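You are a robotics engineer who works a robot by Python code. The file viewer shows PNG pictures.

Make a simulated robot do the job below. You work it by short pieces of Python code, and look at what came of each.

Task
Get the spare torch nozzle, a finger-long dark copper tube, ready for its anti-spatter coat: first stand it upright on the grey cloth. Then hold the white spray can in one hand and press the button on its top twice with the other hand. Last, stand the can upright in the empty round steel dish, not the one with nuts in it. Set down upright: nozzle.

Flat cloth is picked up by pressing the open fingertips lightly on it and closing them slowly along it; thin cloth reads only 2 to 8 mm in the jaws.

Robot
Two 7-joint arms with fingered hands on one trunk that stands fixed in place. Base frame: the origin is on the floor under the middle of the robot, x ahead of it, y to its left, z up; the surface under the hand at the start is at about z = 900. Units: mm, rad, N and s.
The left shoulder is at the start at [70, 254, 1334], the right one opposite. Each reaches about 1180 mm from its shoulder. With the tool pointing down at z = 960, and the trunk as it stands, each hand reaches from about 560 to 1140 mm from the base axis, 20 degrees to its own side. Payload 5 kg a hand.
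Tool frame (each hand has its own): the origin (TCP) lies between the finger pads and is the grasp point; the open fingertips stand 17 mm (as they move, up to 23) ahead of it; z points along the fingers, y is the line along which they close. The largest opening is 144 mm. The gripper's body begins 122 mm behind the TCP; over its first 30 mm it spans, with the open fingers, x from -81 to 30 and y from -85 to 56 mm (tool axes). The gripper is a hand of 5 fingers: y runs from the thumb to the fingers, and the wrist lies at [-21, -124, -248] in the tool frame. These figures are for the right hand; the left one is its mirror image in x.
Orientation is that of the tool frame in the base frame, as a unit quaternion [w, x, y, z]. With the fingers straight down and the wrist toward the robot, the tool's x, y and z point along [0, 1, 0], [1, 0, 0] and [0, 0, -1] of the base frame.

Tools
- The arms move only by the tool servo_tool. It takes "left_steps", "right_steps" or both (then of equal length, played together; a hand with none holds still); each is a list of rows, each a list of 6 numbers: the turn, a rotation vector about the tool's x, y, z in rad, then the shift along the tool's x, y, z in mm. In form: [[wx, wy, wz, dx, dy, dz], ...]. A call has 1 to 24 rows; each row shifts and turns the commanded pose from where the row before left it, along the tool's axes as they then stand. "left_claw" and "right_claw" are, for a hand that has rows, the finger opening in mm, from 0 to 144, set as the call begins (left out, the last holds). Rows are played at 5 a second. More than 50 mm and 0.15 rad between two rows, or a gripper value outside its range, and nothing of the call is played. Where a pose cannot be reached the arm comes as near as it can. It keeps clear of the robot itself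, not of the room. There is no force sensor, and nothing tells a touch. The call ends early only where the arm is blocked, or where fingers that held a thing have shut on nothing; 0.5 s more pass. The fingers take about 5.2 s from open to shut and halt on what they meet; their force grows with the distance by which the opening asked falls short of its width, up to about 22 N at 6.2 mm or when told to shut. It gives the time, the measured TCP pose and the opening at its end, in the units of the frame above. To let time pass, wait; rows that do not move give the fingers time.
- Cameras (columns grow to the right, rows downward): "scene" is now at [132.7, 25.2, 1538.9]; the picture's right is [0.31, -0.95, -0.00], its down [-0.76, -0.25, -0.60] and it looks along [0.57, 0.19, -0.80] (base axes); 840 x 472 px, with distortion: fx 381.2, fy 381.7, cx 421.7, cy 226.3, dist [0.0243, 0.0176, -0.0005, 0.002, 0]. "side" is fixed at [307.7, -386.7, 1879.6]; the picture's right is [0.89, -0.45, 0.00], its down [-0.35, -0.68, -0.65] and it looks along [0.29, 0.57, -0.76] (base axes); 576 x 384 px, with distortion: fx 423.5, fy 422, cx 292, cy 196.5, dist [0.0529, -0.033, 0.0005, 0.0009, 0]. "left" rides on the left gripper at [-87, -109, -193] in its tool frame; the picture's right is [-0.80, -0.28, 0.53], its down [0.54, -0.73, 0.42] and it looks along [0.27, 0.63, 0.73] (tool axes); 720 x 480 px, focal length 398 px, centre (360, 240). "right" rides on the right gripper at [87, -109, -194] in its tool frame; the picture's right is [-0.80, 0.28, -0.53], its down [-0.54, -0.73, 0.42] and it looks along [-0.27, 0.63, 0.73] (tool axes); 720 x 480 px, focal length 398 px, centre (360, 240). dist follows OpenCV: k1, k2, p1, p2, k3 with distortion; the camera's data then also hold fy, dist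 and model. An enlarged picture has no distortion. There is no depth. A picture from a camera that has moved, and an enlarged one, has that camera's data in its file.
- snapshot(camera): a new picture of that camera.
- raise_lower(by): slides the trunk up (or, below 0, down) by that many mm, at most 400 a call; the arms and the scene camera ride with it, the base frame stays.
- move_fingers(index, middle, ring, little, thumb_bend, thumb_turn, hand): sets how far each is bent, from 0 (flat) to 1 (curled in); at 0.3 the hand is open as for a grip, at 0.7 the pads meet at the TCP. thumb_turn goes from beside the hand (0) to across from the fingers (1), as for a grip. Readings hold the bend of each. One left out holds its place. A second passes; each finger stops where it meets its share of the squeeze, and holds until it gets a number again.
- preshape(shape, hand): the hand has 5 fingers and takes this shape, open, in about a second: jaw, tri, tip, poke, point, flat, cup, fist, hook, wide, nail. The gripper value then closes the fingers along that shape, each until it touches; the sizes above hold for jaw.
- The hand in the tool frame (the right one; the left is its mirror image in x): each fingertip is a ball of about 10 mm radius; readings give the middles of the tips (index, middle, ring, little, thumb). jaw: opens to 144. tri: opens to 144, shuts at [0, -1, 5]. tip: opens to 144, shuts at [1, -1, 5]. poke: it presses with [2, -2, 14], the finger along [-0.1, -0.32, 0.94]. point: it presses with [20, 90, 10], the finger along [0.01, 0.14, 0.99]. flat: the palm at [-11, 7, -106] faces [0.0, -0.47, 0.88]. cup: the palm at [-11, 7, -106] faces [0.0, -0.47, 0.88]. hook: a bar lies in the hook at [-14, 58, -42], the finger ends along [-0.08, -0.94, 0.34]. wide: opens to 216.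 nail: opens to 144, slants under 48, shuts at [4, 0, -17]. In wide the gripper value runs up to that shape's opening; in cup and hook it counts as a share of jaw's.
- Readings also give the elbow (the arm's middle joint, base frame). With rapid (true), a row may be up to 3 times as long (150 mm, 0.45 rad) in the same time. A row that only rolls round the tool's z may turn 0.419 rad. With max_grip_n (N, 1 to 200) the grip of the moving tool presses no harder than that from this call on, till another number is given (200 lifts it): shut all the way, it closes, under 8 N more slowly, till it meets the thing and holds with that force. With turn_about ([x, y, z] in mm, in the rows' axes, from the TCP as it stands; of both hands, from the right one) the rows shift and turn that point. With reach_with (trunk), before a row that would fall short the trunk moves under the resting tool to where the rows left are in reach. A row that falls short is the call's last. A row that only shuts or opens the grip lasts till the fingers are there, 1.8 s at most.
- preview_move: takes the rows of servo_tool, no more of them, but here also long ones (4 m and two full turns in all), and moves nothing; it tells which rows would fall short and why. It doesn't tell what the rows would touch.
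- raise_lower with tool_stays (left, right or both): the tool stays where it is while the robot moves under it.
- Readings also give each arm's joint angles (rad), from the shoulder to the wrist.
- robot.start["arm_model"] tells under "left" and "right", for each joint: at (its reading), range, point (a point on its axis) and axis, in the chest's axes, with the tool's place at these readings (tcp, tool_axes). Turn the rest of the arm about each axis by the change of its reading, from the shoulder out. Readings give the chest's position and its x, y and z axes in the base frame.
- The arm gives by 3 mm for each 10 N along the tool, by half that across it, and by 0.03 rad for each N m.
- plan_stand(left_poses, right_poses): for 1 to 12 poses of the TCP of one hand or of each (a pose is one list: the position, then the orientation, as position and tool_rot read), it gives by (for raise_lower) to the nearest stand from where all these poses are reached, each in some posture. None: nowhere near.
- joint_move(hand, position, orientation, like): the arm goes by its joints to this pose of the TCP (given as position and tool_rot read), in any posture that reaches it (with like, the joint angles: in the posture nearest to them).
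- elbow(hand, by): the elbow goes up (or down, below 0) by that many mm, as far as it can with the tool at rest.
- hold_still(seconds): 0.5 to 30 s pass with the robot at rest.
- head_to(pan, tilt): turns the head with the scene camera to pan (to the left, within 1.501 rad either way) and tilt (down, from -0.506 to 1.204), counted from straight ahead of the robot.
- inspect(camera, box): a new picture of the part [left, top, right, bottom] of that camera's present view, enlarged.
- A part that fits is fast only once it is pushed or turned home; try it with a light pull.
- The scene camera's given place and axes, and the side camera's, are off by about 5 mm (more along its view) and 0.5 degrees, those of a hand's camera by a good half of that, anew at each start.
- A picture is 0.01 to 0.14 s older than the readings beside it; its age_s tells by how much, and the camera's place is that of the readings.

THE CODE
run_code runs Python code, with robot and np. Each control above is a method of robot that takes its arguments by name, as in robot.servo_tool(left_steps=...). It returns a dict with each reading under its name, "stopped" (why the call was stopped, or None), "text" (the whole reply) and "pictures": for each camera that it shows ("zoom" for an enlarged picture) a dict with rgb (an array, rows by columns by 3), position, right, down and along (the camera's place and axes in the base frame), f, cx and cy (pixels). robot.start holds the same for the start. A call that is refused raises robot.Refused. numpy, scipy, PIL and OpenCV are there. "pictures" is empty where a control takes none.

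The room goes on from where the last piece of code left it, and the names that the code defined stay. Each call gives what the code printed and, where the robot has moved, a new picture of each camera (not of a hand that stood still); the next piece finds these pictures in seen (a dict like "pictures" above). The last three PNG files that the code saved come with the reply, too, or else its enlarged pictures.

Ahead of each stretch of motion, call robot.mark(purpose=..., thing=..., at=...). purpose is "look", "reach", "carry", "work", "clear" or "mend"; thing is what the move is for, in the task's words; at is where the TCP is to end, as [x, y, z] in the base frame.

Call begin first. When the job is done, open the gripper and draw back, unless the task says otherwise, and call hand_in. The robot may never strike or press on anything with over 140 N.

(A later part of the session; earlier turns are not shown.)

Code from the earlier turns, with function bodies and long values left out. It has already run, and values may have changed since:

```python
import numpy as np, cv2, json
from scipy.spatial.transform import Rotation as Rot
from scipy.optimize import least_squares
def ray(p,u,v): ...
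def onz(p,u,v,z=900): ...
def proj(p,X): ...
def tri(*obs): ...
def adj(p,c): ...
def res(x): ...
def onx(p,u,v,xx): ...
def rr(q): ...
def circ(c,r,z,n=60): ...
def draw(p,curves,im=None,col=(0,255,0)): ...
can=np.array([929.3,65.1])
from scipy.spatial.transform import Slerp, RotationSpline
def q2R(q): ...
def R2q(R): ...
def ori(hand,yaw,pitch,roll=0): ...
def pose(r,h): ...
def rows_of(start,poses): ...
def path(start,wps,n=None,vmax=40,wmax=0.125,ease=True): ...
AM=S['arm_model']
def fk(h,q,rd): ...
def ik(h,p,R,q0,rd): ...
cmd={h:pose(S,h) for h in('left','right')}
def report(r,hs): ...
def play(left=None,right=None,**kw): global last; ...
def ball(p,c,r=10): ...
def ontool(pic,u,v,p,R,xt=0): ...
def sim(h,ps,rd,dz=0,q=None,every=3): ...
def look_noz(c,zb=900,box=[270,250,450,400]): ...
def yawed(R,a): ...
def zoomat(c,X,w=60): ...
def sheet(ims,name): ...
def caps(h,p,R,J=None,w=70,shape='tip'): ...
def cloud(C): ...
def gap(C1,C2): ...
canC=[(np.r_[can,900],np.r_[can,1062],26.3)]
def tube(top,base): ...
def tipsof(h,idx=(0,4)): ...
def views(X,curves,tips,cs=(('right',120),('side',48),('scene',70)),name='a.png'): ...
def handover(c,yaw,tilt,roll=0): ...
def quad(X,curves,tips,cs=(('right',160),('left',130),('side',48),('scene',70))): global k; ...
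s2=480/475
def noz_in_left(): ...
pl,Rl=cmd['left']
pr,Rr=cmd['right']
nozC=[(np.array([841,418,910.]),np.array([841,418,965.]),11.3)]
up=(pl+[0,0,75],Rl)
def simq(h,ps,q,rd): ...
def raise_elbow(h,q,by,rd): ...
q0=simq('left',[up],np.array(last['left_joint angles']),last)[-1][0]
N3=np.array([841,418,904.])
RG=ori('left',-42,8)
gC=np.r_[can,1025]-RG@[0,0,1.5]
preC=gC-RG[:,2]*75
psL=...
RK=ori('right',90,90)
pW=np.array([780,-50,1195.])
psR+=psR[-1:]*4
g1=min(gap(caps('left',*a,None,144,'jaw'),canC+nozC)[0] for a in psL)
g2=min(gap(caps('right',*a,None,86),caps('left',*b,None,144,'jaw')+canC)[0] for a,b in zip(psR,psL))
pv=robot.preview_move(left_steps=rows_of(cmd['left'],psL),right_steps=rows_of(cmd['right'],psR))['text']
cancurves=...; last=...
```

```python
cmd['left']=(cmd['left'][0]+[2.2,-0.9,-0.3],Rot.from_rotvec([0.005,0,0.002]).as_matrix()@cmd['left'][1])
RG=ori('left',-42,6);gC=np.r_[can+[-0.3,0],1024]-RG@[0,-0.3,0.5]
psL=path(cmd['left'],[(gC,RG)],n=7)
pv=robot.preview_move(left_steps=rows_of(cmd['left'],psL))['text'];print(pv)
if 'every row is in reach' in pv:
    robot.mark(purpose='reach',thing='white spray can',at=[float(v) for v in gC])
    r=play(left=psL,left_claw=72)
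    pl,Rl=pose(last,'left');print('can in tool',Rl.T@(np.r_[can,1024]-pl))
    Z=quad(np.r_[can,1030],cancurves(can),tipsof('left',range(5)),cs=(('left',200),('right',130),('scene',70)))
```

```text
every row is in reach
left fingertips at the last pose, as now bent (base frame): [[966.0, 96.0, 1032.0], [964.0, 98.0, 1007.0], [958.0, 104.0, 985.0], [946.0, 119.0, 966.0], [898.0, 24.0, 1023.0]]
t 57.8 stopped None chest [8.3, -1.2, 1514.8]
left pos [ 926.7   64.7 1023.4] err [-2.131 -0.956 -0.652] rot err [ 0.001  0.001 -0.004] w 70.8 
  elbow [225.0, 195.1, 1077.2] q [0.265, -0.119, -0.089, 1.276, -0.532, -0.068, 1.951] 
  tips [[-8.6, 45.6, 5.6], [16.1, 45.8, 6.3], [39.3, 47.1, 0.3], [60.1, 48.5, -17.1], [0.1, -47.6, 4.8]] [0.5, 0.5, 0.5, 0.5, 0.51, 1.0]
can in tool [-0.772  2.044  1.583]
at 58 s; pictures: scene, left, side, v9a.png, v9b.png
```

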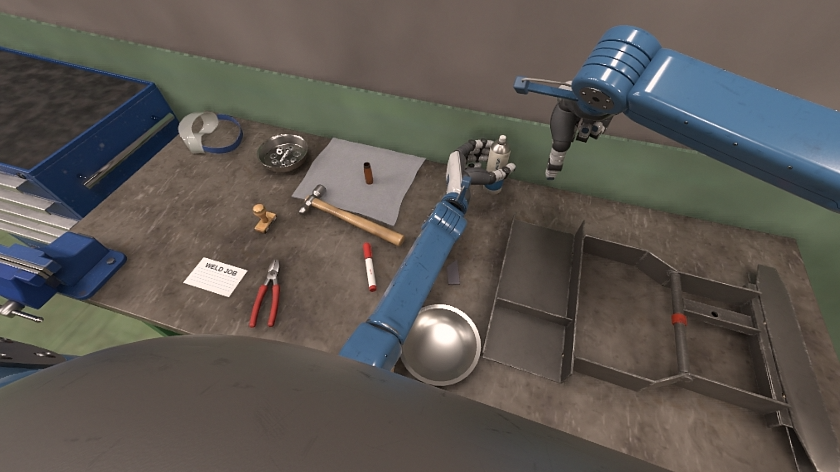

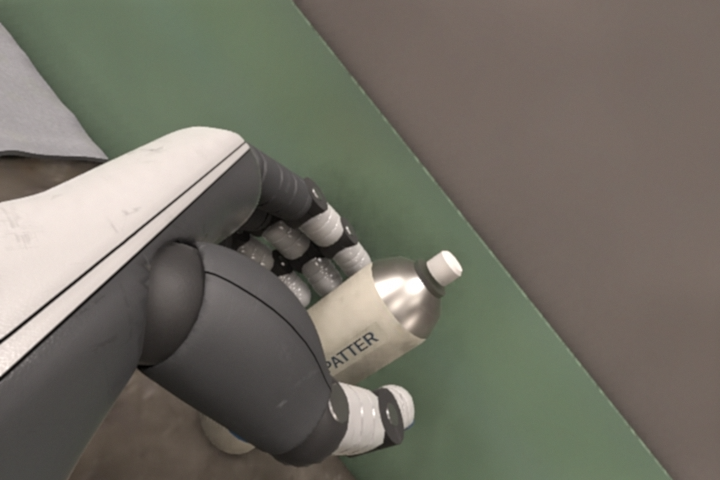

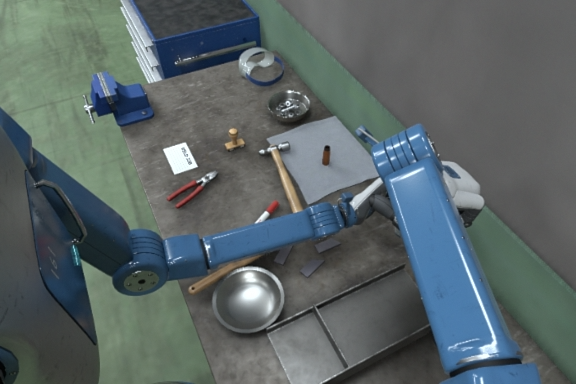

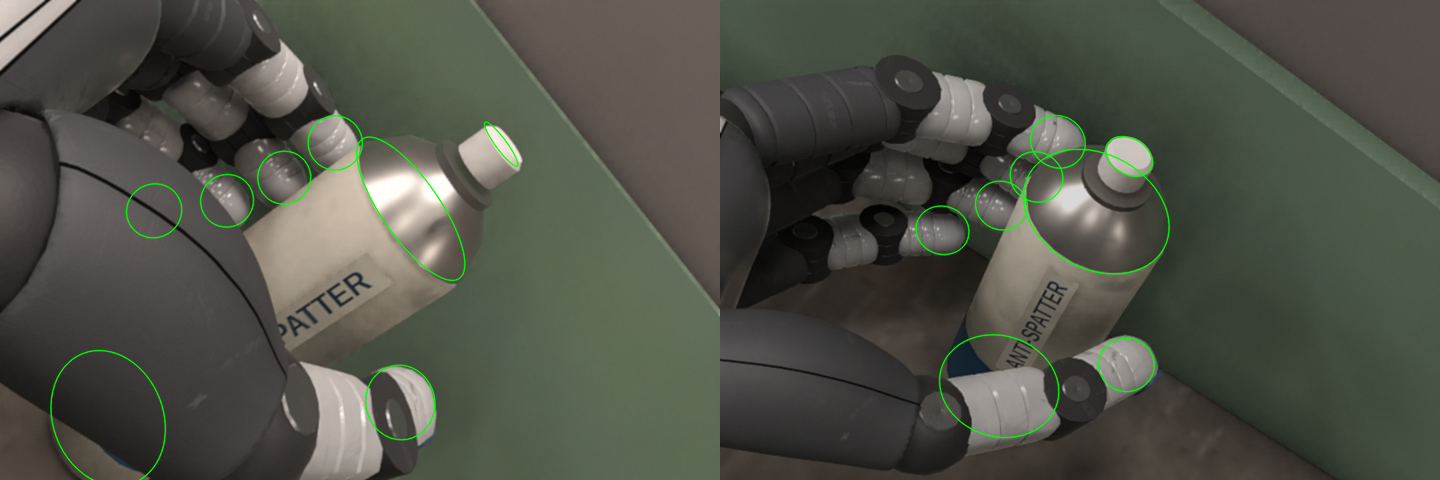

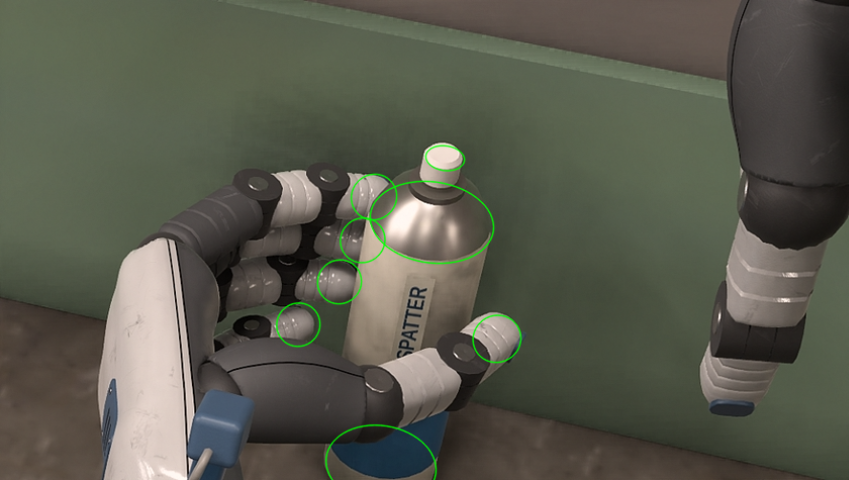

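```python
g=(cmd['left'][0]+RG@[0,2.0,1.0],RG)
r=play(left=[g]*8,left_claw=0,max_grip_n=22)
Z=quad(np.r_[can,1010],cancurves(can),tipsof('left',range(5)),cs=(('left',200),('right',130),('scene',70)))
```

```text
t 60.0 stopped None chest [8.5, -1.2, 1514.3]
left pos [ 930.    65.7 1022.9] err [-0.909 -0.777 -1.048] rot err [ 0.005  0.004 -0.005] w 44.0 
  elbow [228.9, 198.1, 1074.6] q [0.271, -0.112, -0.096, 1.271, -0.592, -0.072, 2.018] 
  tips [[-7.5, 30.9, 6.0], [15.7, 32.6, 3.9], [38.3, 32.7, -0.4], [61.4, 28.7, -17.2], [0.7, -34.6, 3.7]] [0.58, 0.57, 0.58, 0.61, 0.57, 1.0]
at 60 s; pictures: scene, left, side, v10a.png, v10b.png
```

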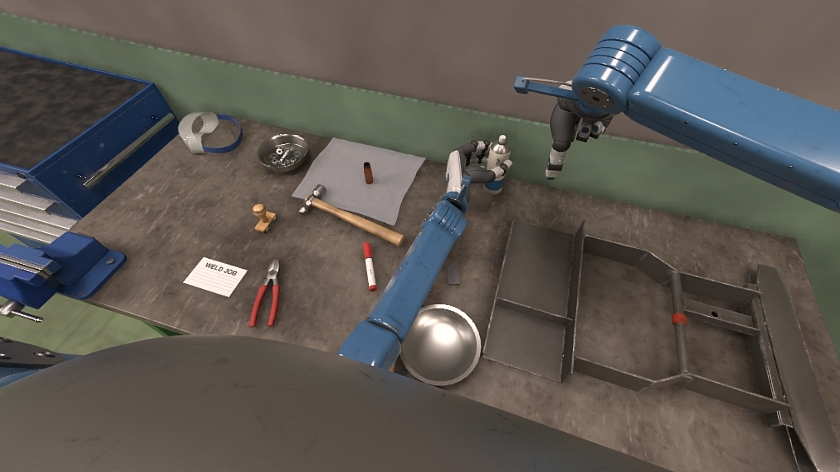

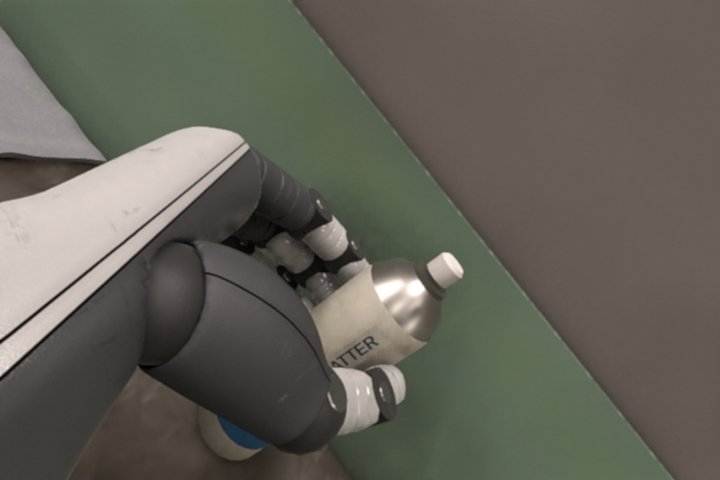

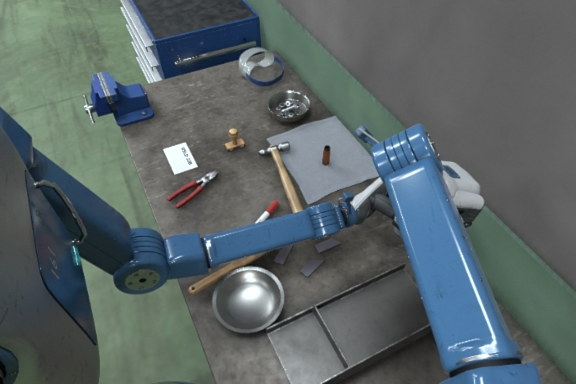

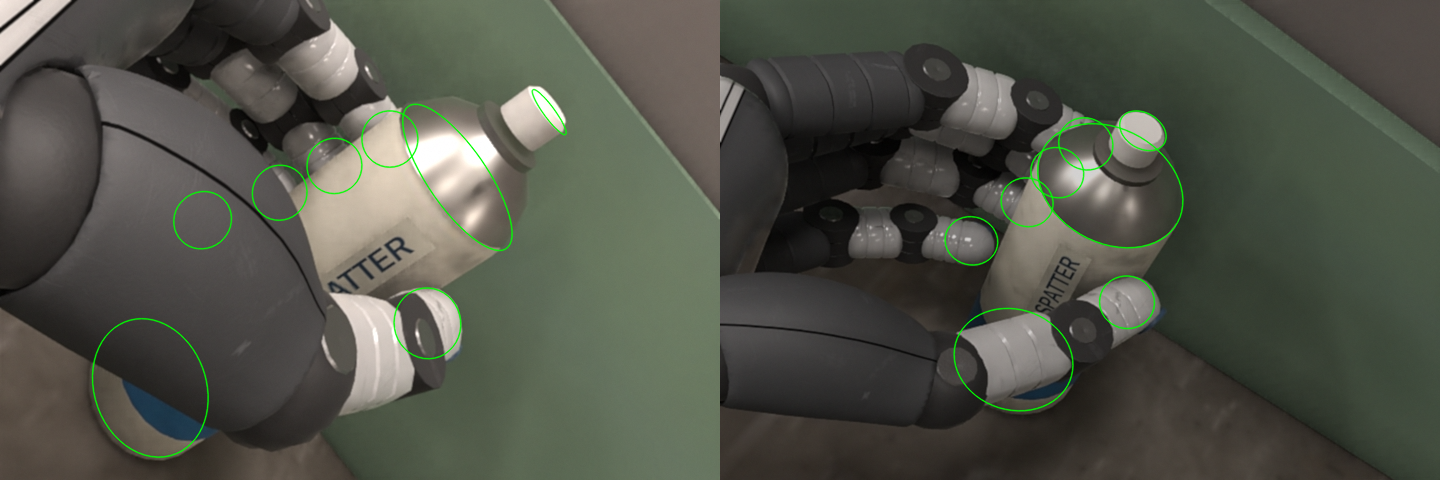

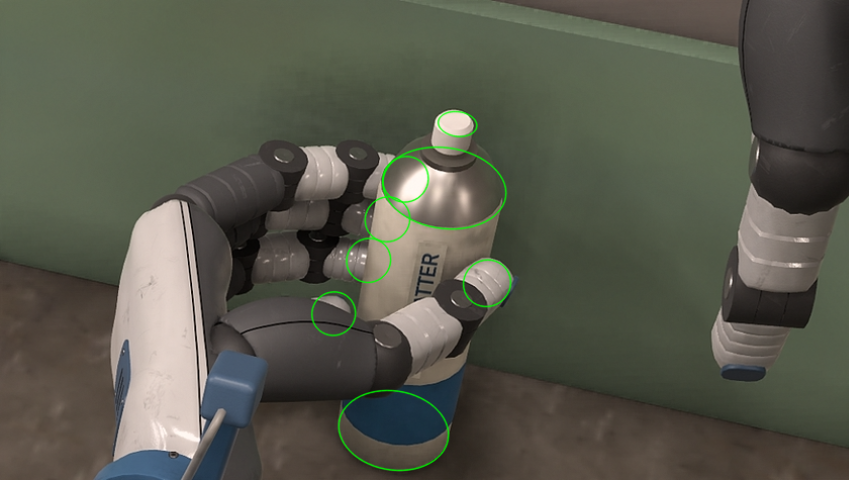

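```python
CB=[180,225,510,475]
def canpic(): return robot.inspect(camera='left',box=CB)['pictures']['zoom']
def dif(a,b): return np.clip(cv2.absdiff(a['rgb'],b['rgb']).astype(int)*4,0,255).astype(np.uint8)
c0=canpic()
pressXY=np.array([780,90.])
robot.mark(purpose='carry',thing='white spray can',at=[780.,90.,1080.])
p0=cmd['left'][0]
r=play(left=[(p0+np.array([-4,1,15])*f,RG) for f in(.2,.6,1)])
c1=canpic()
last=robot.preshape(shape='poke',hand='right');report(last,['left','right'])
c2=canpic()
sheet([c2['rgb'],dif(c0,c1),dif(c1,c2)],'lift.png')
```

```text
t 61.1 stopped None chest [8.5, -0.8, 1514.7]
left pos [ 925.8   66.2 1038.3] err [-1.109 -1.277 -0.648] rot err [-0.001  0.005 -0.004] w 43.7 
  elbow [225.7, 217.0, 1076.0] q [0.264, -0.065, -0.162, 1.323, -0.702, -0.136, 2.192] 
  tips [[-7.5, 30.9, 6.0], [15.7, 32.6, 3.9], [38.3, 32.7, -0.4], [61.4, 28.7, -17.2], [0.7, -34.6, 3.7]] [0.58, 0.58, 0.58, 0.61, 0.57, 1.0]
t 62.7 stopped None chest [8.6, -1.0, 1514.8]
left pos [ 925.7   65.8 1038.5] err [-1.209 -1.677 -0.448] rot err [-0.004  0.004 -0.004] w 44.1 
  elbow [225.7, 217.0, 1076.0] q [0.264, -0.065, -0.162, 1.323, -0.703, -0.134, 2.194] 
  tips [[-7.5, 30.9, 6.0], [15.7, 32.6, 3.9], [38.3, 32.7, -0.4], [61.4, 28.7, -17.2], [-0.7, -34.7, 3.8]] [0.58, 0.58, 0.58, 0.61, 0.57, 1.0]
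right pos [ 779.1  -51.4 1194.2] err [-0.9 -1.4 -0.8] rot err [-0.001  0.001  0.001] w 0.0 
  elbow [472.3, -467.3, 1409.9] q [1.297, 0.546, -1.374, 1.82, 0.744, -1.459, 1.239] 
  tips [[3.7, 6.2, 5.8], [-13.2, -4.5, -60.5], [-36.4, -10.2, -75.2], [-52.9, -12.8, -79.6], [13.8, 0.2, -55.3]] [0.7, 0.9, 0.94, 0.93, 1.0, 0.96]
at 63 s; pictures: scene, right, left, side
```

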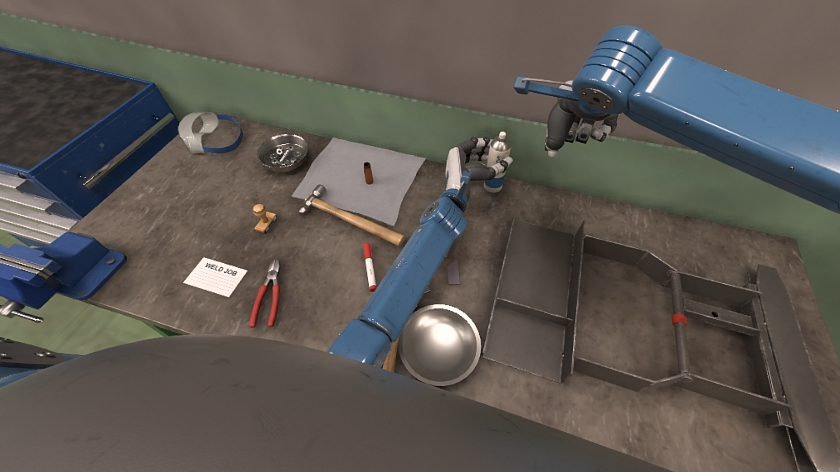

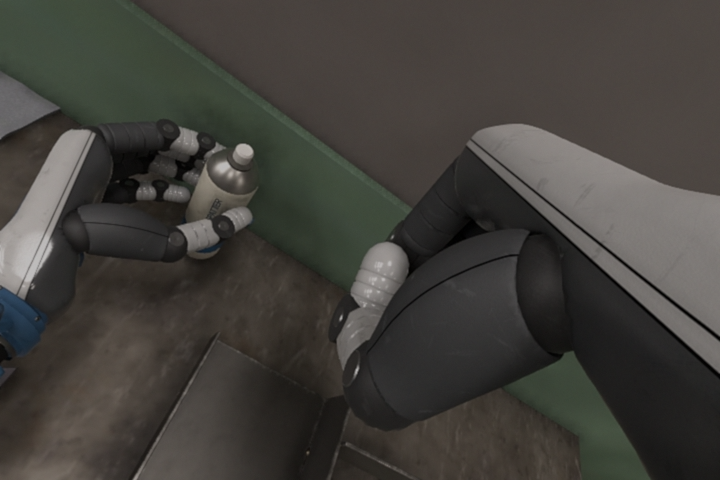

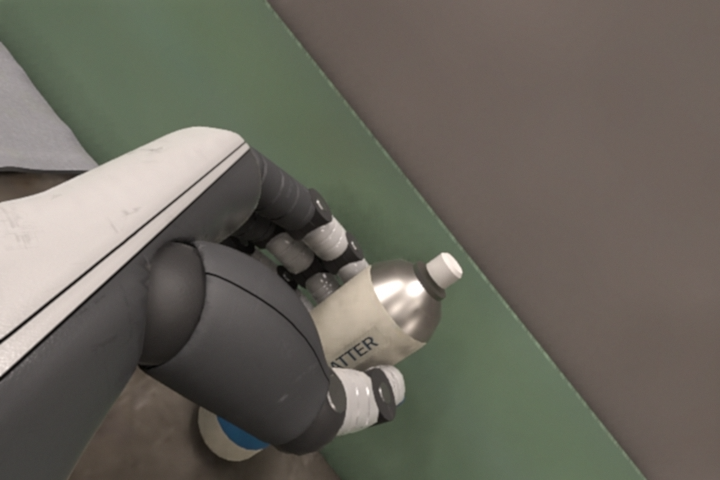

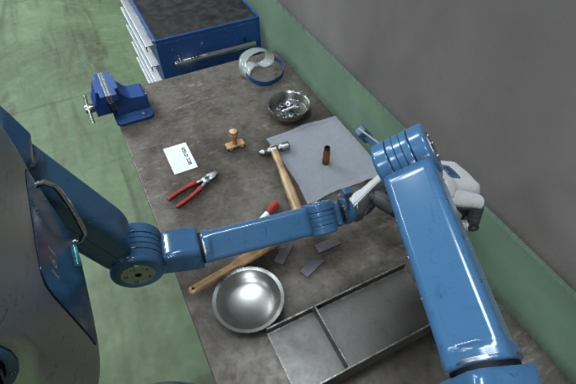

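View /workdir/runs/start0/lift.png

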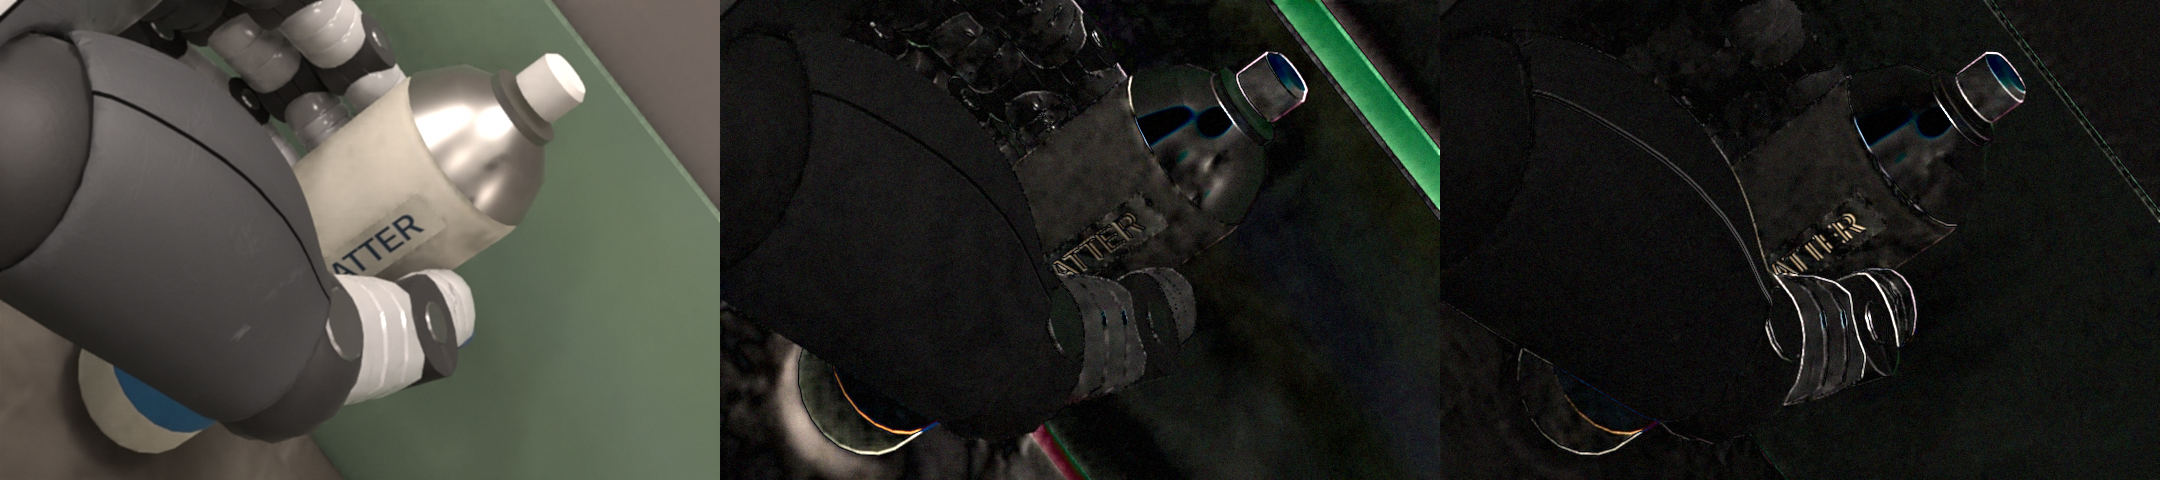

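```python
gp0=np.array([929.8,65.3,1023.3]);gR0=Rot.from_rotvec([0.002,0.004,-0.004]).as_matrix()@RG
BTN=gR0.T@(np.r_[can,1087.6]-gp0);FOOT=gR0.T@(np.r_[can,900]-gp0);print(BTN,FOOT)
RP_=ori('left',-60,6);pP=np.r_[pressXY,945]-RP_@FOOT;b=pP+RP_@BTN;print(pP,b)
psL=path(cmd['left'],[(cmd['left'][0]+[-45,8,20],ori('left',-47,6)),(pP,RP_)],n=14)
ql=sim('left',psL,last,every=2)
for yw,lean in((90,0),(90,15),(110,15),(110,22)):
    RK=ori('right',yw,90)@Rot.from_rotvec([-np.radians(lean),0,0]).as_matrix()
    pK=b+[0,0,10]-RK@[3.7,6.2,5.8]
    print(yw,lean,'finger',RK@[-0.1,-0.32,0.94])
    qr=sim('right',path(cmd['right'],[(pK,RK)]),last,every=99)
    CR=caps('right',pK,RK,fk('right',qr,last)[2],0)
    print(gap(CR,caps('left',pP,RP_,fk('left',ql,last)[2],50,'jaw')),'line of sight',[gap(CR[:5]+CR[10:12]+CR[-2:],[(b+(o-b)*f,b+(o-b)*(f+.2),0) for f in(0,.2,.4,.6)])[0] for o in(seen['scene']['position'],seen['side']['position'])])
```

```text
[-63.892  -0.561  -7.231] [122.594  -0.336  13.182]
[ 780.144   90.424 1068.3  ] [ 779.401   90.588 1132.598]
0 [ 923.   68. 1041.] [ 0.27 -0.06 -0.16  1.3  -0.7  -0.12  2.2 ] 0.0 elb [ 229.  218. 1075.] wr [ 655.  144. 1046.]
2 [ 904.   72. 1051.] [ 0.25  0.03 -0.25  1.39 -0.61 -0.17  2.22] 0.0 elb [ 218.  259. 1070.] wr [ 639.  158. 1056.]
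4 [ 881.   76. 1059.] [ 0.22  0.13 -0.33  1.47 -0.54 -0.2   2.23] 0.0 elb [ 205.  299. 1069.] wr [ 620.  174. 1064.]
6 [ 857.   80. 1063.] [ 0.2   0.22 -0.39  1.53 -0.47 -0.21  2.25] 0.0 elb [ 194.  340. 1072.] wr [ 602.  192. 1068.]
8 [ 832.   83. 1066.] [ 0.18  0.3  -0.44  1.59 -0.41 -0.2   2.27] 0.0 elb [ 184.  377. 1078.] wr [ 584.  210. 1070.]
10 [ 806.   87. 1068.] [ 0.16  0.38 -0.48  1.64 -0.37 -0.18  2.29] 0.0 elb [ 173.  410. 1086.] wr [ 566.  227. 1072.]
12 [ 784.   90. 1068.] [ 0.15  0.44 -0.5   1.68 -0.34 -0.15  2.3 ] 0.0 elb [ 164.  435. 1094.] wr [ 551.  241. 1073.]
13 [ 780.   90. 1068.] [ 0.14  0.45 -0.51  1.69 -0.33 -0.15  2.31] 0.0 elb [ 162.  440. 1096.] wr [ 548.  244. 1073.]
90 0 finger [-0.32 -0.1  -0.94]
0 [ 779.  -20. 1185.] [ 1.29  0.48 -1.39  1.76  0.72 -1.46  1.26] 0.0 elb [ 487. -440. 1400.] wr [ 654.  -42. 1433.]
3 [ 773.   87. 1148.] [ 1.26  0.27 -1.44  1.62  0.65 -1.47  1.33] 0.0 elb [ 511. -345. 1379.] wr [ 649.   65. 1397.]
(54, 9, 9) line of sight [56, -27]
90 15 finger [-0.066 -0.1   -0.991]
0 [ 778.  -20. 1184.] [ 1.28  0.49 -1.4   1.8   0.65 -1.45  1.29] 0.0 elb [ 483. -445. 1397.] wr [ 640.  -42. 1425.]
3 [ 772.   87. 1147.] [ 1.22  0.3  -1.51  1.75  0.33 -1.48  1.48] 0.0 elb [ 501. -359. 1359.] wr [ 588.   65. 1354.]
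(55, 9, 9) line of sight [-17, 21]
110 15 finger [-0.028 -0.116 -0.991]
0 [ 779.  -21. 1184.] [ 1.28  0.51 -1.4   1.81  0.68 -1.39  1.22] 0.0 elb [ 479. -455. 1397.] wr [ 643.  -54. 1425.]
3 [ 774.   85. 1147.] [ 1.21  0.42 -1.48  1.79  0.41 -1.15  1.19] 0.0 elb [ 484. -414. 1360.] wr [ 608.    1. 1354.]
(54, 9, 9) line of sight [11, -2]
110 22 finger [ 0.086 -0.075 -0.991]
0 [ 779.  -30. 1188.] [ 1.28  0.52 -1.39  1.81  0.67 -1.4   1.24] 0.0 elb [ 477. -460. 1399.] wr [ 642.  -60. 1428.]
4 [ 773.   84. 1146.] [ 1.16  0.44 -1.5   1.84  0.23 -1.12  1.28] 0.0 elb [ 473. -425. 1344.] wr [ 585.   -7. 1329.]
(53, 7, 7) line of sight [-7, -3]
at 63 s; pictures: none, as the robot has not moved
```

```python
PK=np.array([3,1,14.3]);RK=ori('right',102,90)@Rot.from_rotvec([-np.radians(10),0,0]).as_matrix()
cmd['right']=(cmd['right'][0]+[-1.1,-1.2,-1.1],cmd['right'][1])
pK=b+[-1,-1.3,20]-RK@PK
psR=[cmd['right']]*3+path(cmd['right'],[(pK+[0,-30,20],RK),(pK,RK)],n=13)
print([gap(caps('right',*a,None,0),caps('left',*l,None,50,'jaw')+[(l[0]+l[1]@BTN-[0,0,8],l[0]+l[1]@FOOT,8)])[0] for a,l in zip(psR,psL+psL[-1:]*2)])
pv=robot.preview_move(left_steps=rows_of(cmd['left'],psL+psL[-1:]*2),right_steps=rows_of(cmd['right'],psR))['text'];print(pv)
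if 'every row is in reach' in pv:
    robot.mark(purpose='carry',thing='white spray can',at=[float(v) for v in pP])
    r=play(left=psL,right=psR)
    def btn(): p,R=pose(last,'left');return p+R@BTN
    def pk(): p,R=pose(last,'right');return p+R@PK
    print(btn(),pk());c3=canpic()
    Z=quad(btn()+[0,0,8],[circ(btn(),8,btn()[2]-1),np.array([pk(),pk()-[0,0,20]])],tipsof('right',(0,)),cs=(('left',90),('right',110),('side',32),('scene',45)))
    sheet([c3['rgb'],dif(c2,c3)],'w1.png')
```

```text
[141, 145, 152, 150, 140, 127, 112, 97, 83, 70, 59, 49, 41, 31, 24, 20]
every row is in reach
left fingertips at the last pose, as now bent (base frame): [[809.0, 99.0, 1076.0], [809.0, 103.0, 1052.0], [806.0, 109.0, 1030.0], [793.0, 124.0, 1009.0], [751.0, 69.0, 1068.0]]
right fingertips at the last pose, as now bent (base frame): [[782.0, 91.0, 1163.0], [764.0, 71.0, 1227.0], [761.0, 47.0, 1240.0], [762.0, 29.0, 1244.0], [764.0, 97.0, 1223.0]]
t 67.1 stopped None chest [9.0, 2.1, 1514.5]
left pos [ 778.6   89.1 1068.9] err [-1.544 -1.324  0.6  ] rot err [-0.004  0.005 -0.001] w 43.2 
  elbow [157.4, 443.7, 1094.1] q [0.133, 0.454, -0.508, 1.714, -0.34, -0.164, 2.313] 
  tips [[-7.5, 30.9, 6.0], [15.8, 32.6, 5.9], [39.3, 32.9, 0.7], [61.4, 28.7, -17.2], [0.7, -34.9, 4.0]] [0.58, 0.57, 0.58, 0.61, 0.57, 1.0]
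right pos [ 777.9   86.5 1167.9] err [2.267 0.868 1.393] rot err [-0.001 -0.002 -0.005] w 0.0 
  elbow [496.0, -387.0, 1379.8] q [1.26, 0.365, -1.461, 1.775, 0.508, -1.326, 1.258] 
  tips [[2.6, 0.5, 4.9], [-13.3, -4.9, -66.2], [-35.1, -9.6, -78.3], [-52.9, -12.1, -88.5], [9.2, -4.8, -57.7]] [0.71, 0.93, 0.95, 0.96, 1.0, 1.0]
[ 778.196   89.494 1133.2  ] [ 780.713   90.133 1153.994]
at 67 s; pictures: scene, right, left, side, v11a.png, v11b.png, w1.png
```

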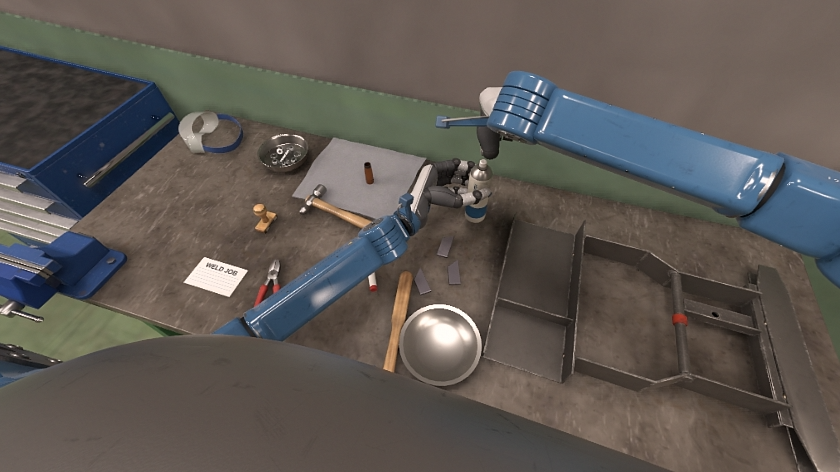

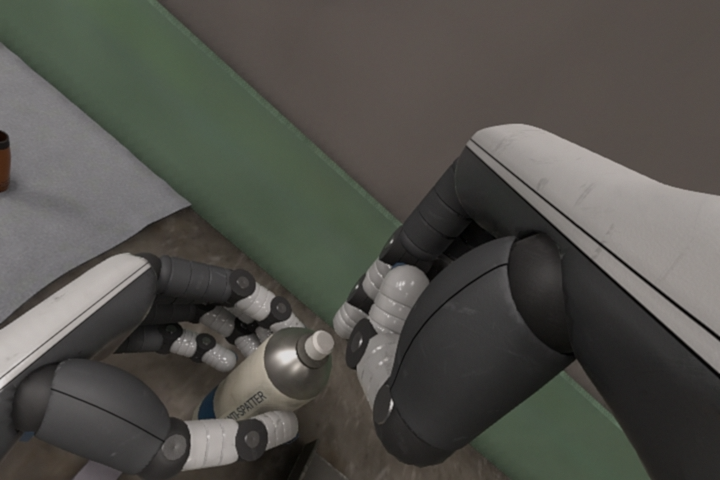

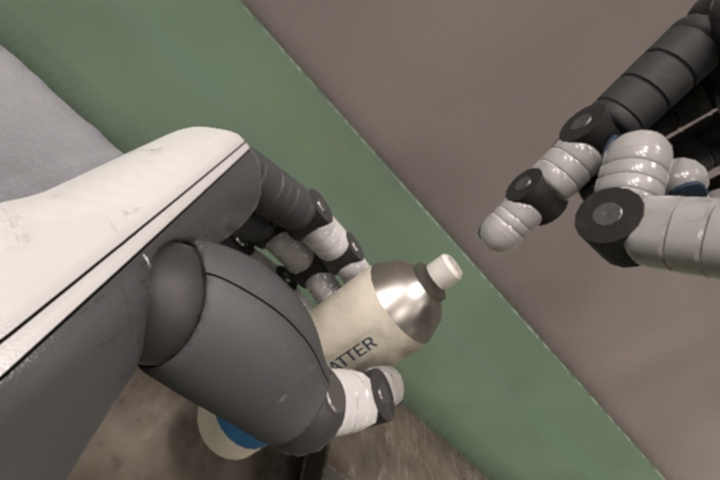

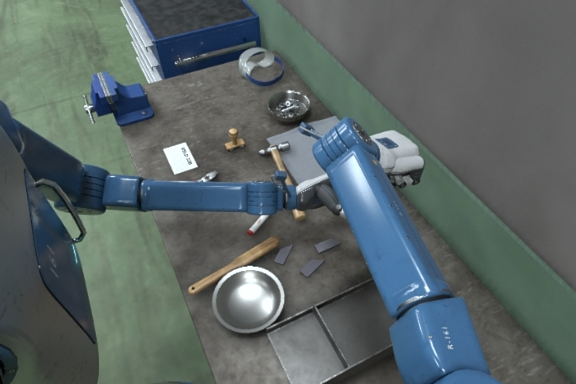

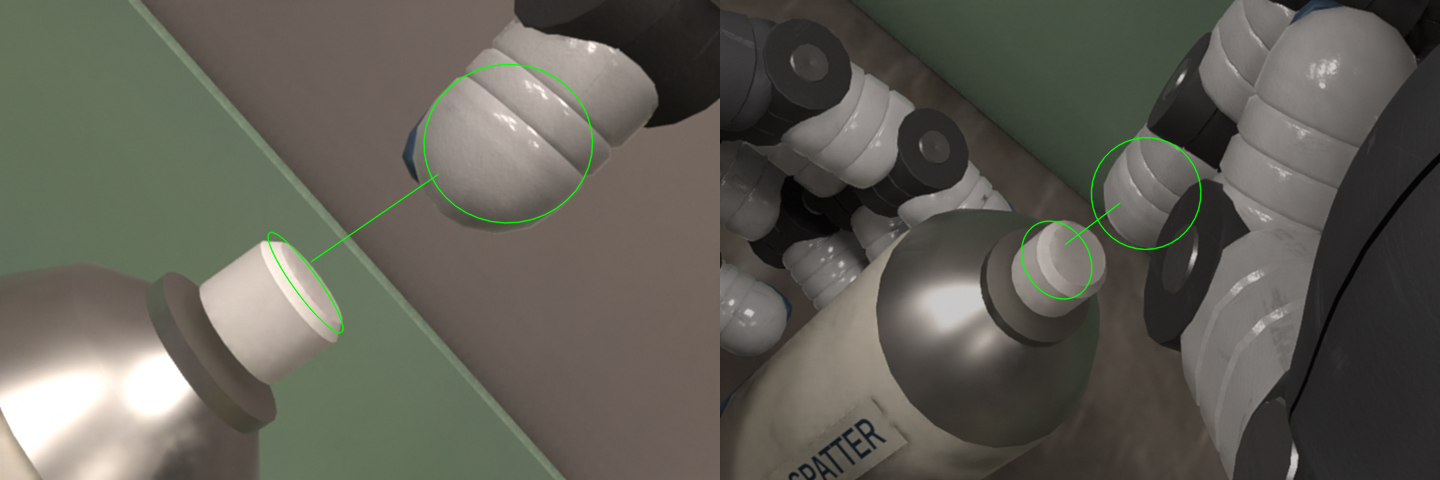

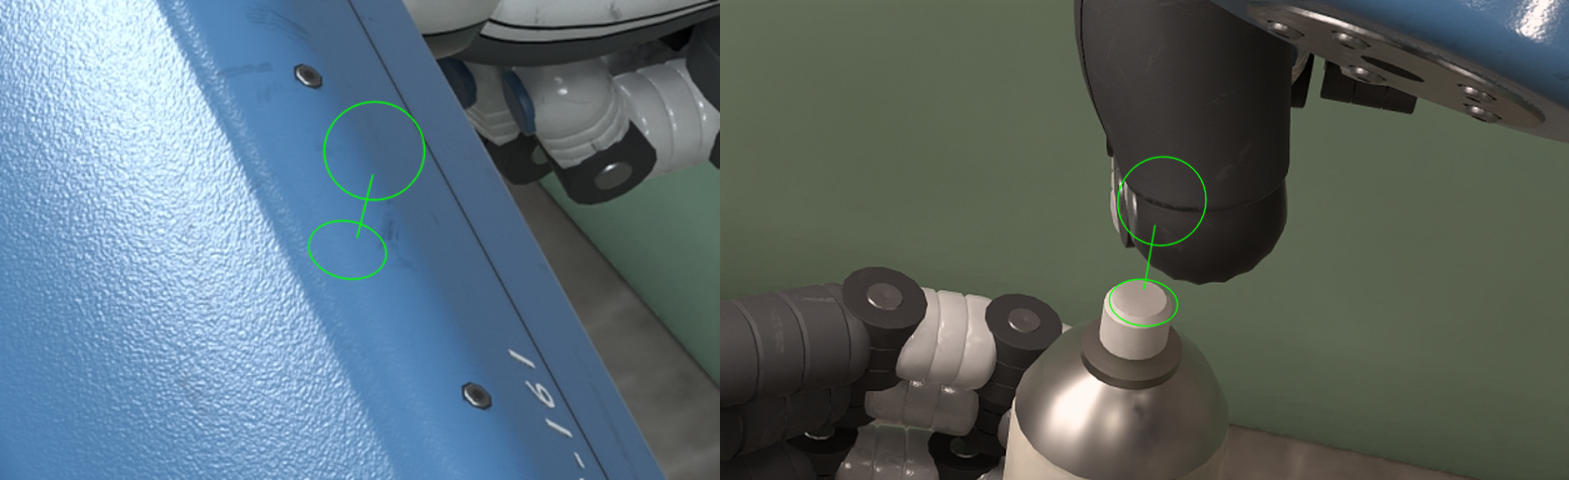

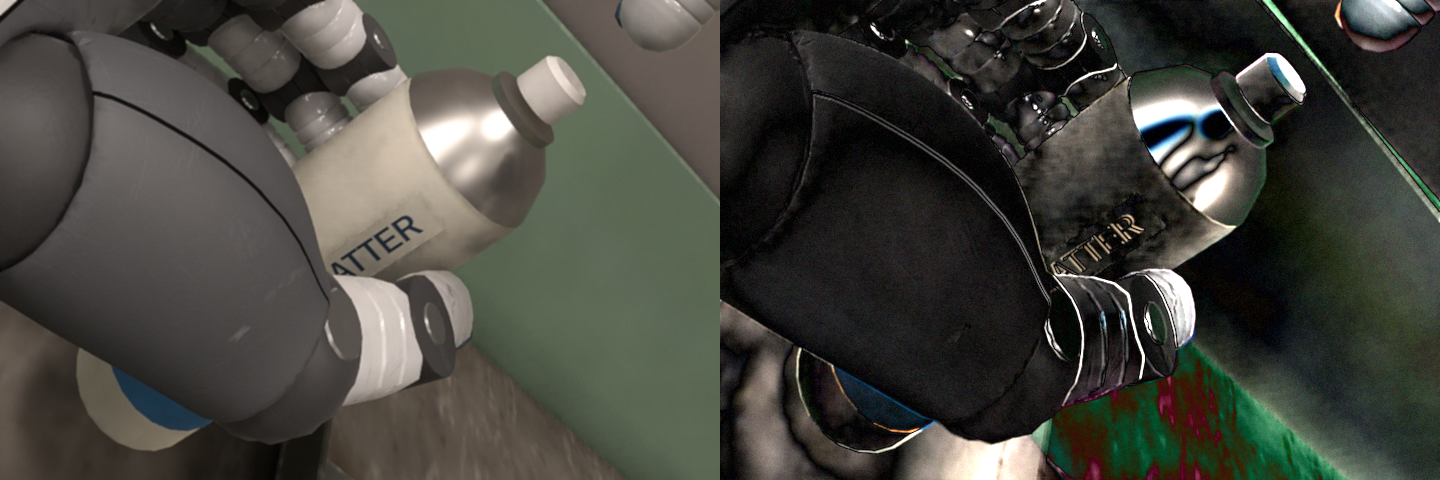

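```python
Bt,e1=tri((Z['left'],304,286),(Z['right'],355,253));Ft,e2=tri((Z['left'],493,155),(Z['right'],429,197))
print(Bt,e1,Ft,e2,Ft-Bt,tipsof('right',(0,)),tri((Z['left'],304,286),(Z['right'],355,253),(Z['scene'],421/s2,298/s2)))
BB=[385,215,520,305]
def bpic(): return robot.inspect(camera='left',box=BB)['pictures']['zoom']
b0=bpic()
sheet([draw(Z['left'],[ball(Z['left'],Ft,9),np.array([Ft,Ft-[0,0,27]])]),draw(Z['right'],[ball(Z['right'],Ft,9),np.array([Ft,Ft-[0,0,27]])])],'m1.png')
```

```text
[ 783.387   86.299 1130.471] [0.161 0.161] [ 780.62    87.762 1160.804] [0.158 0.158] [-2.768  1.463 30.333] [array([ 778.696,   89.316, 1163.161])] (array([ 780.546,   88.458, 1131.967]), array([0.995, 1.97 , 1.913]))
at 67 s; pictures: m1.png
```

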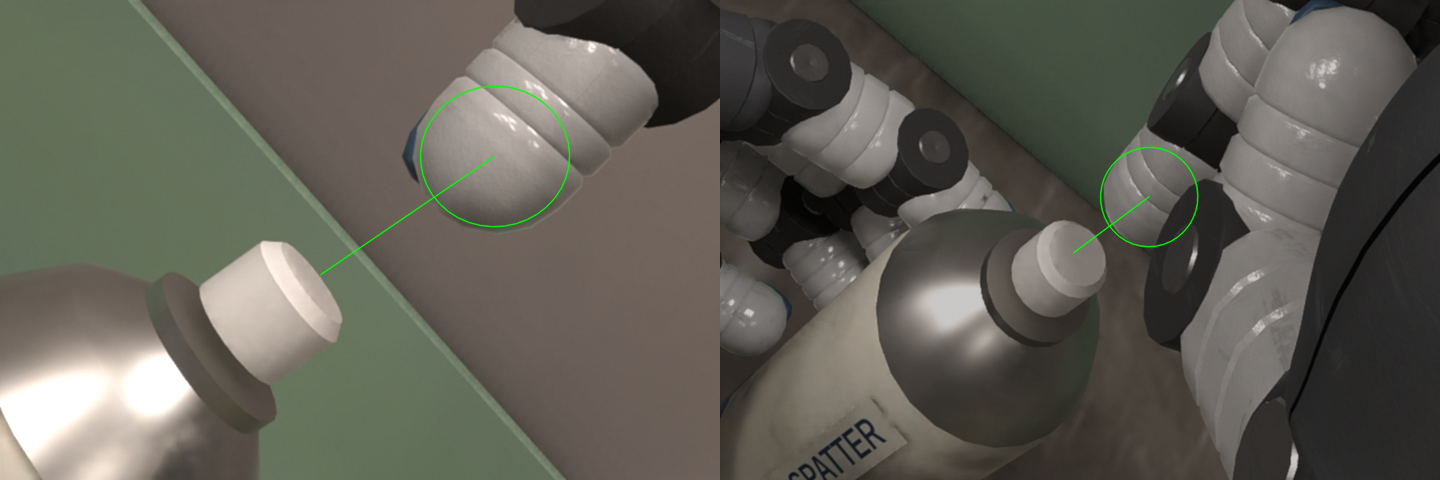

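```python
h0=cmd['right'][0]+[1.5,-0.8,0]
robot.mark(purpose='work',thing='button on top of the spray can',at=[float(v) for v in h0-[0,0,29]])
r=play(right=[(h0-[0,0,d],RK) for d in(5,12,18,22,25,28)])
b1=bpic();print(last['left_position'],last['left_fingertips'])
sheet([b0['rgb'],b1['rgb']],'p1.png');c4=canpic();sheet([c4['rgb'],dif(c3,c4)],'p1b.png')
```

```text
t 68.8 stopped None chest [8.9, 2.4, 1514.3]
right pos [ 779.1   86.3 1141.5] err [1.967 1.468 2.993] rot err [ 0.002 -0.002 -0.003] w 0.0 
  elbow [492.2, -390.0, 1364.6] q [1.223, 0.363, -1.471, 1.756, 0.469, -1.299, 1.264] 
  tips [[4.3, -1.5, 4.1], [-13.3, -4.9, -66.2], [-35.1, -9.6, -78.3], [-52.9, -12.1, -88.5], [7.8, -5.1, -57.6]] [0.71, 0.93, 0.95, 0.96, 1.0, 1.0]
[779.0, 88.2, 1066.8] [[-7.5, 30.9, 6.0], [16.0, 31.8, 5.5], [38.9, 32.6, 0.8], [61.4, 28.7, -17.2], [1.6, -35.4, 4.3]]
at 69 s; pictures: scene, right, side, p1.png, p1b.png
```

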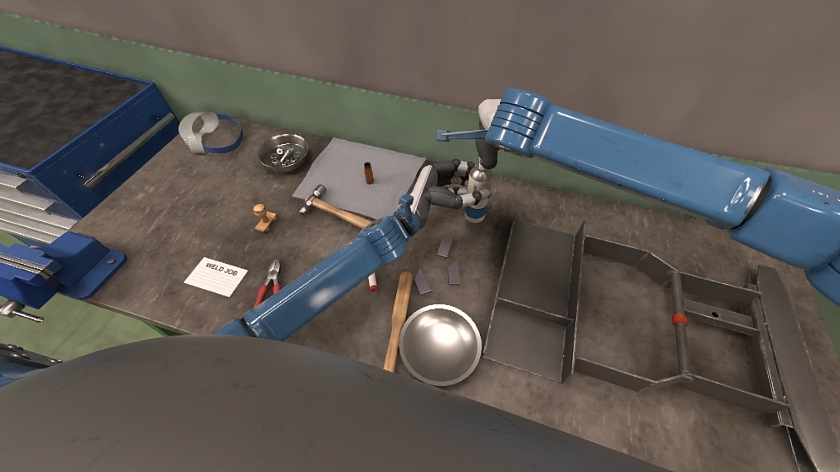

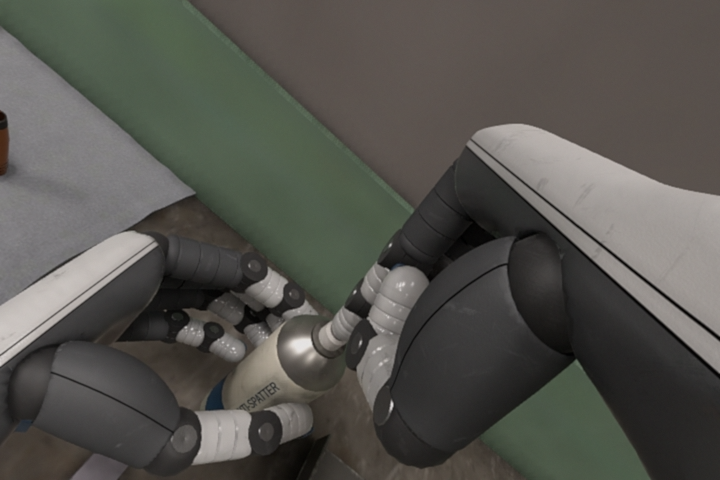

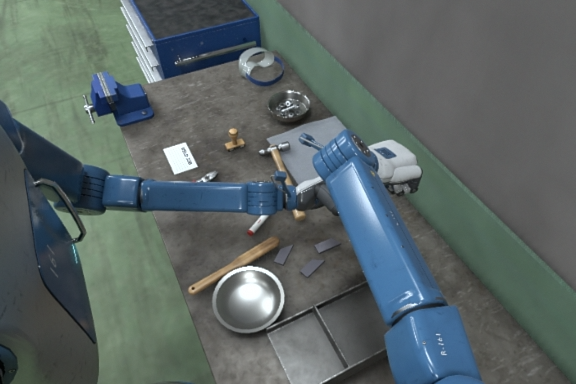

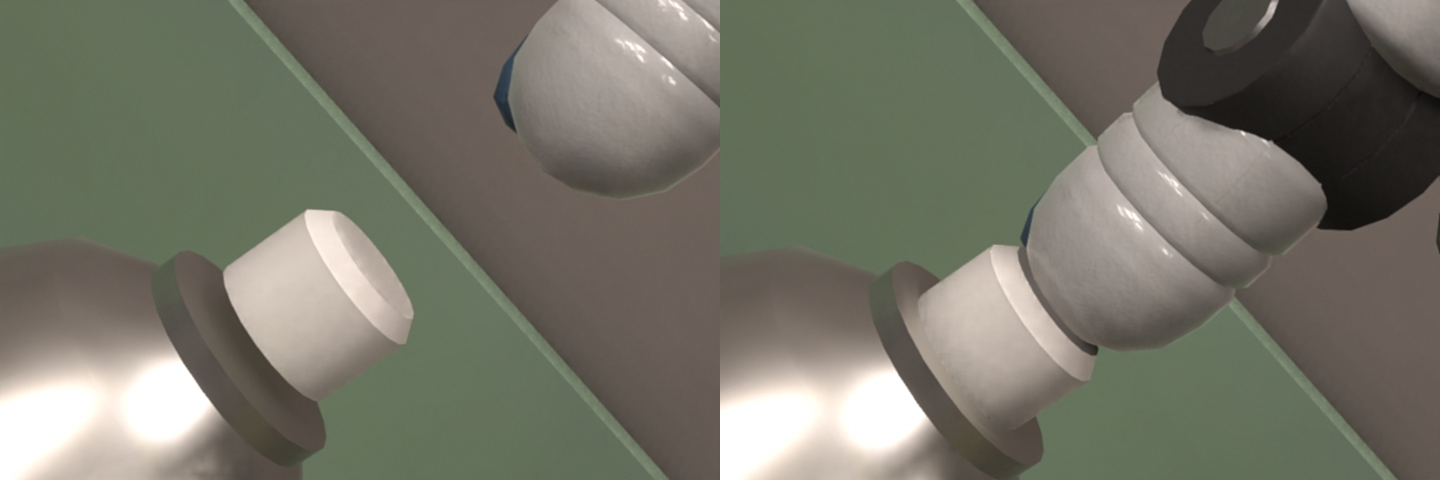

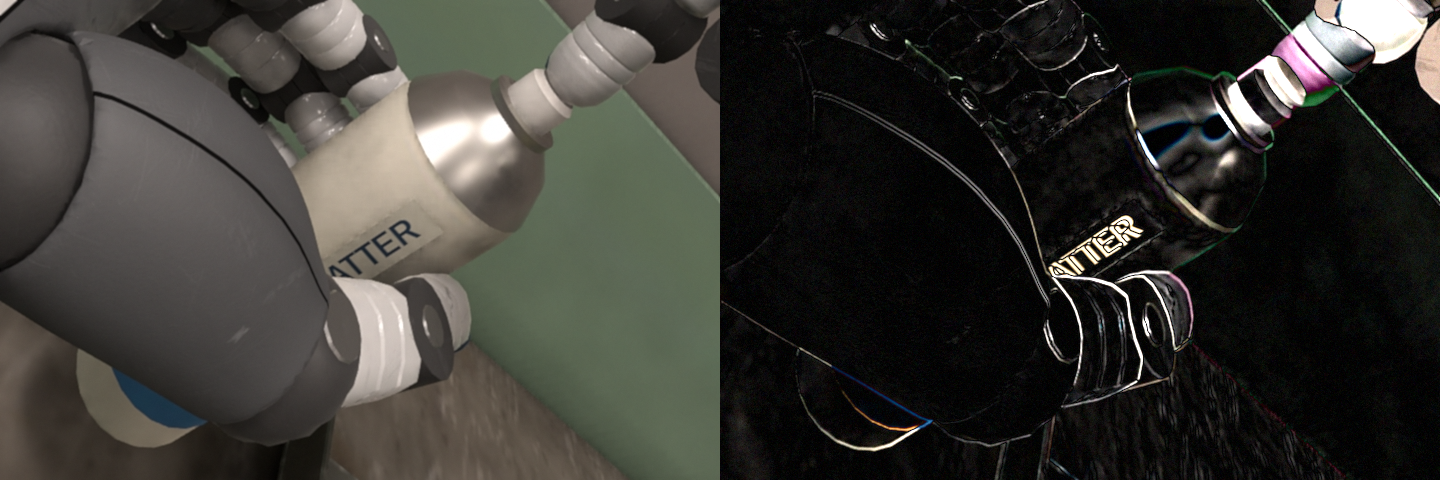

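```python
r=play(right=[(h0+[0.4,0,-30.5],RK)])
b2=bpic();print(last['left_position'],last['left_fingertips'])
sheet([b1['rgb'],b2['rgb']],'p2.png')
```

```text
t 69.4 stopped None chest [9.0, 2.3, 1514.3]
right pos [ 778.8   86.7 1139.9] err [1.267 1.868 3.893] rot err [ 0.002 -0.002 -0.003] w 0.0 
  elbow [494.9, -386.0, 1363.0] q [1.222, 0.361, -1.471, 1.752, 0.468, -1.295, 1.262] 
  tips [[3.5, 0.4, 4.3], [-13.3, -4.9, -66.2], [-35.1, -9.6, -78.3], [-52.9, -12.1, -88.5], [7.8, -5.1, -57.6]] [0.71, 0.93, 0.95, 0.96, 1.0, 1.0]
[777.9, 89.6, 1067.0] [[-7.5, 30.9, 6.0], [16.0, 31.8, 5.5], [38.5, 31.9, 0.5], [61.4, 28.7, -17.2], [1.6, -35.4, 4.3]]
at 69 s; pictures: scene, side, p2.png
```

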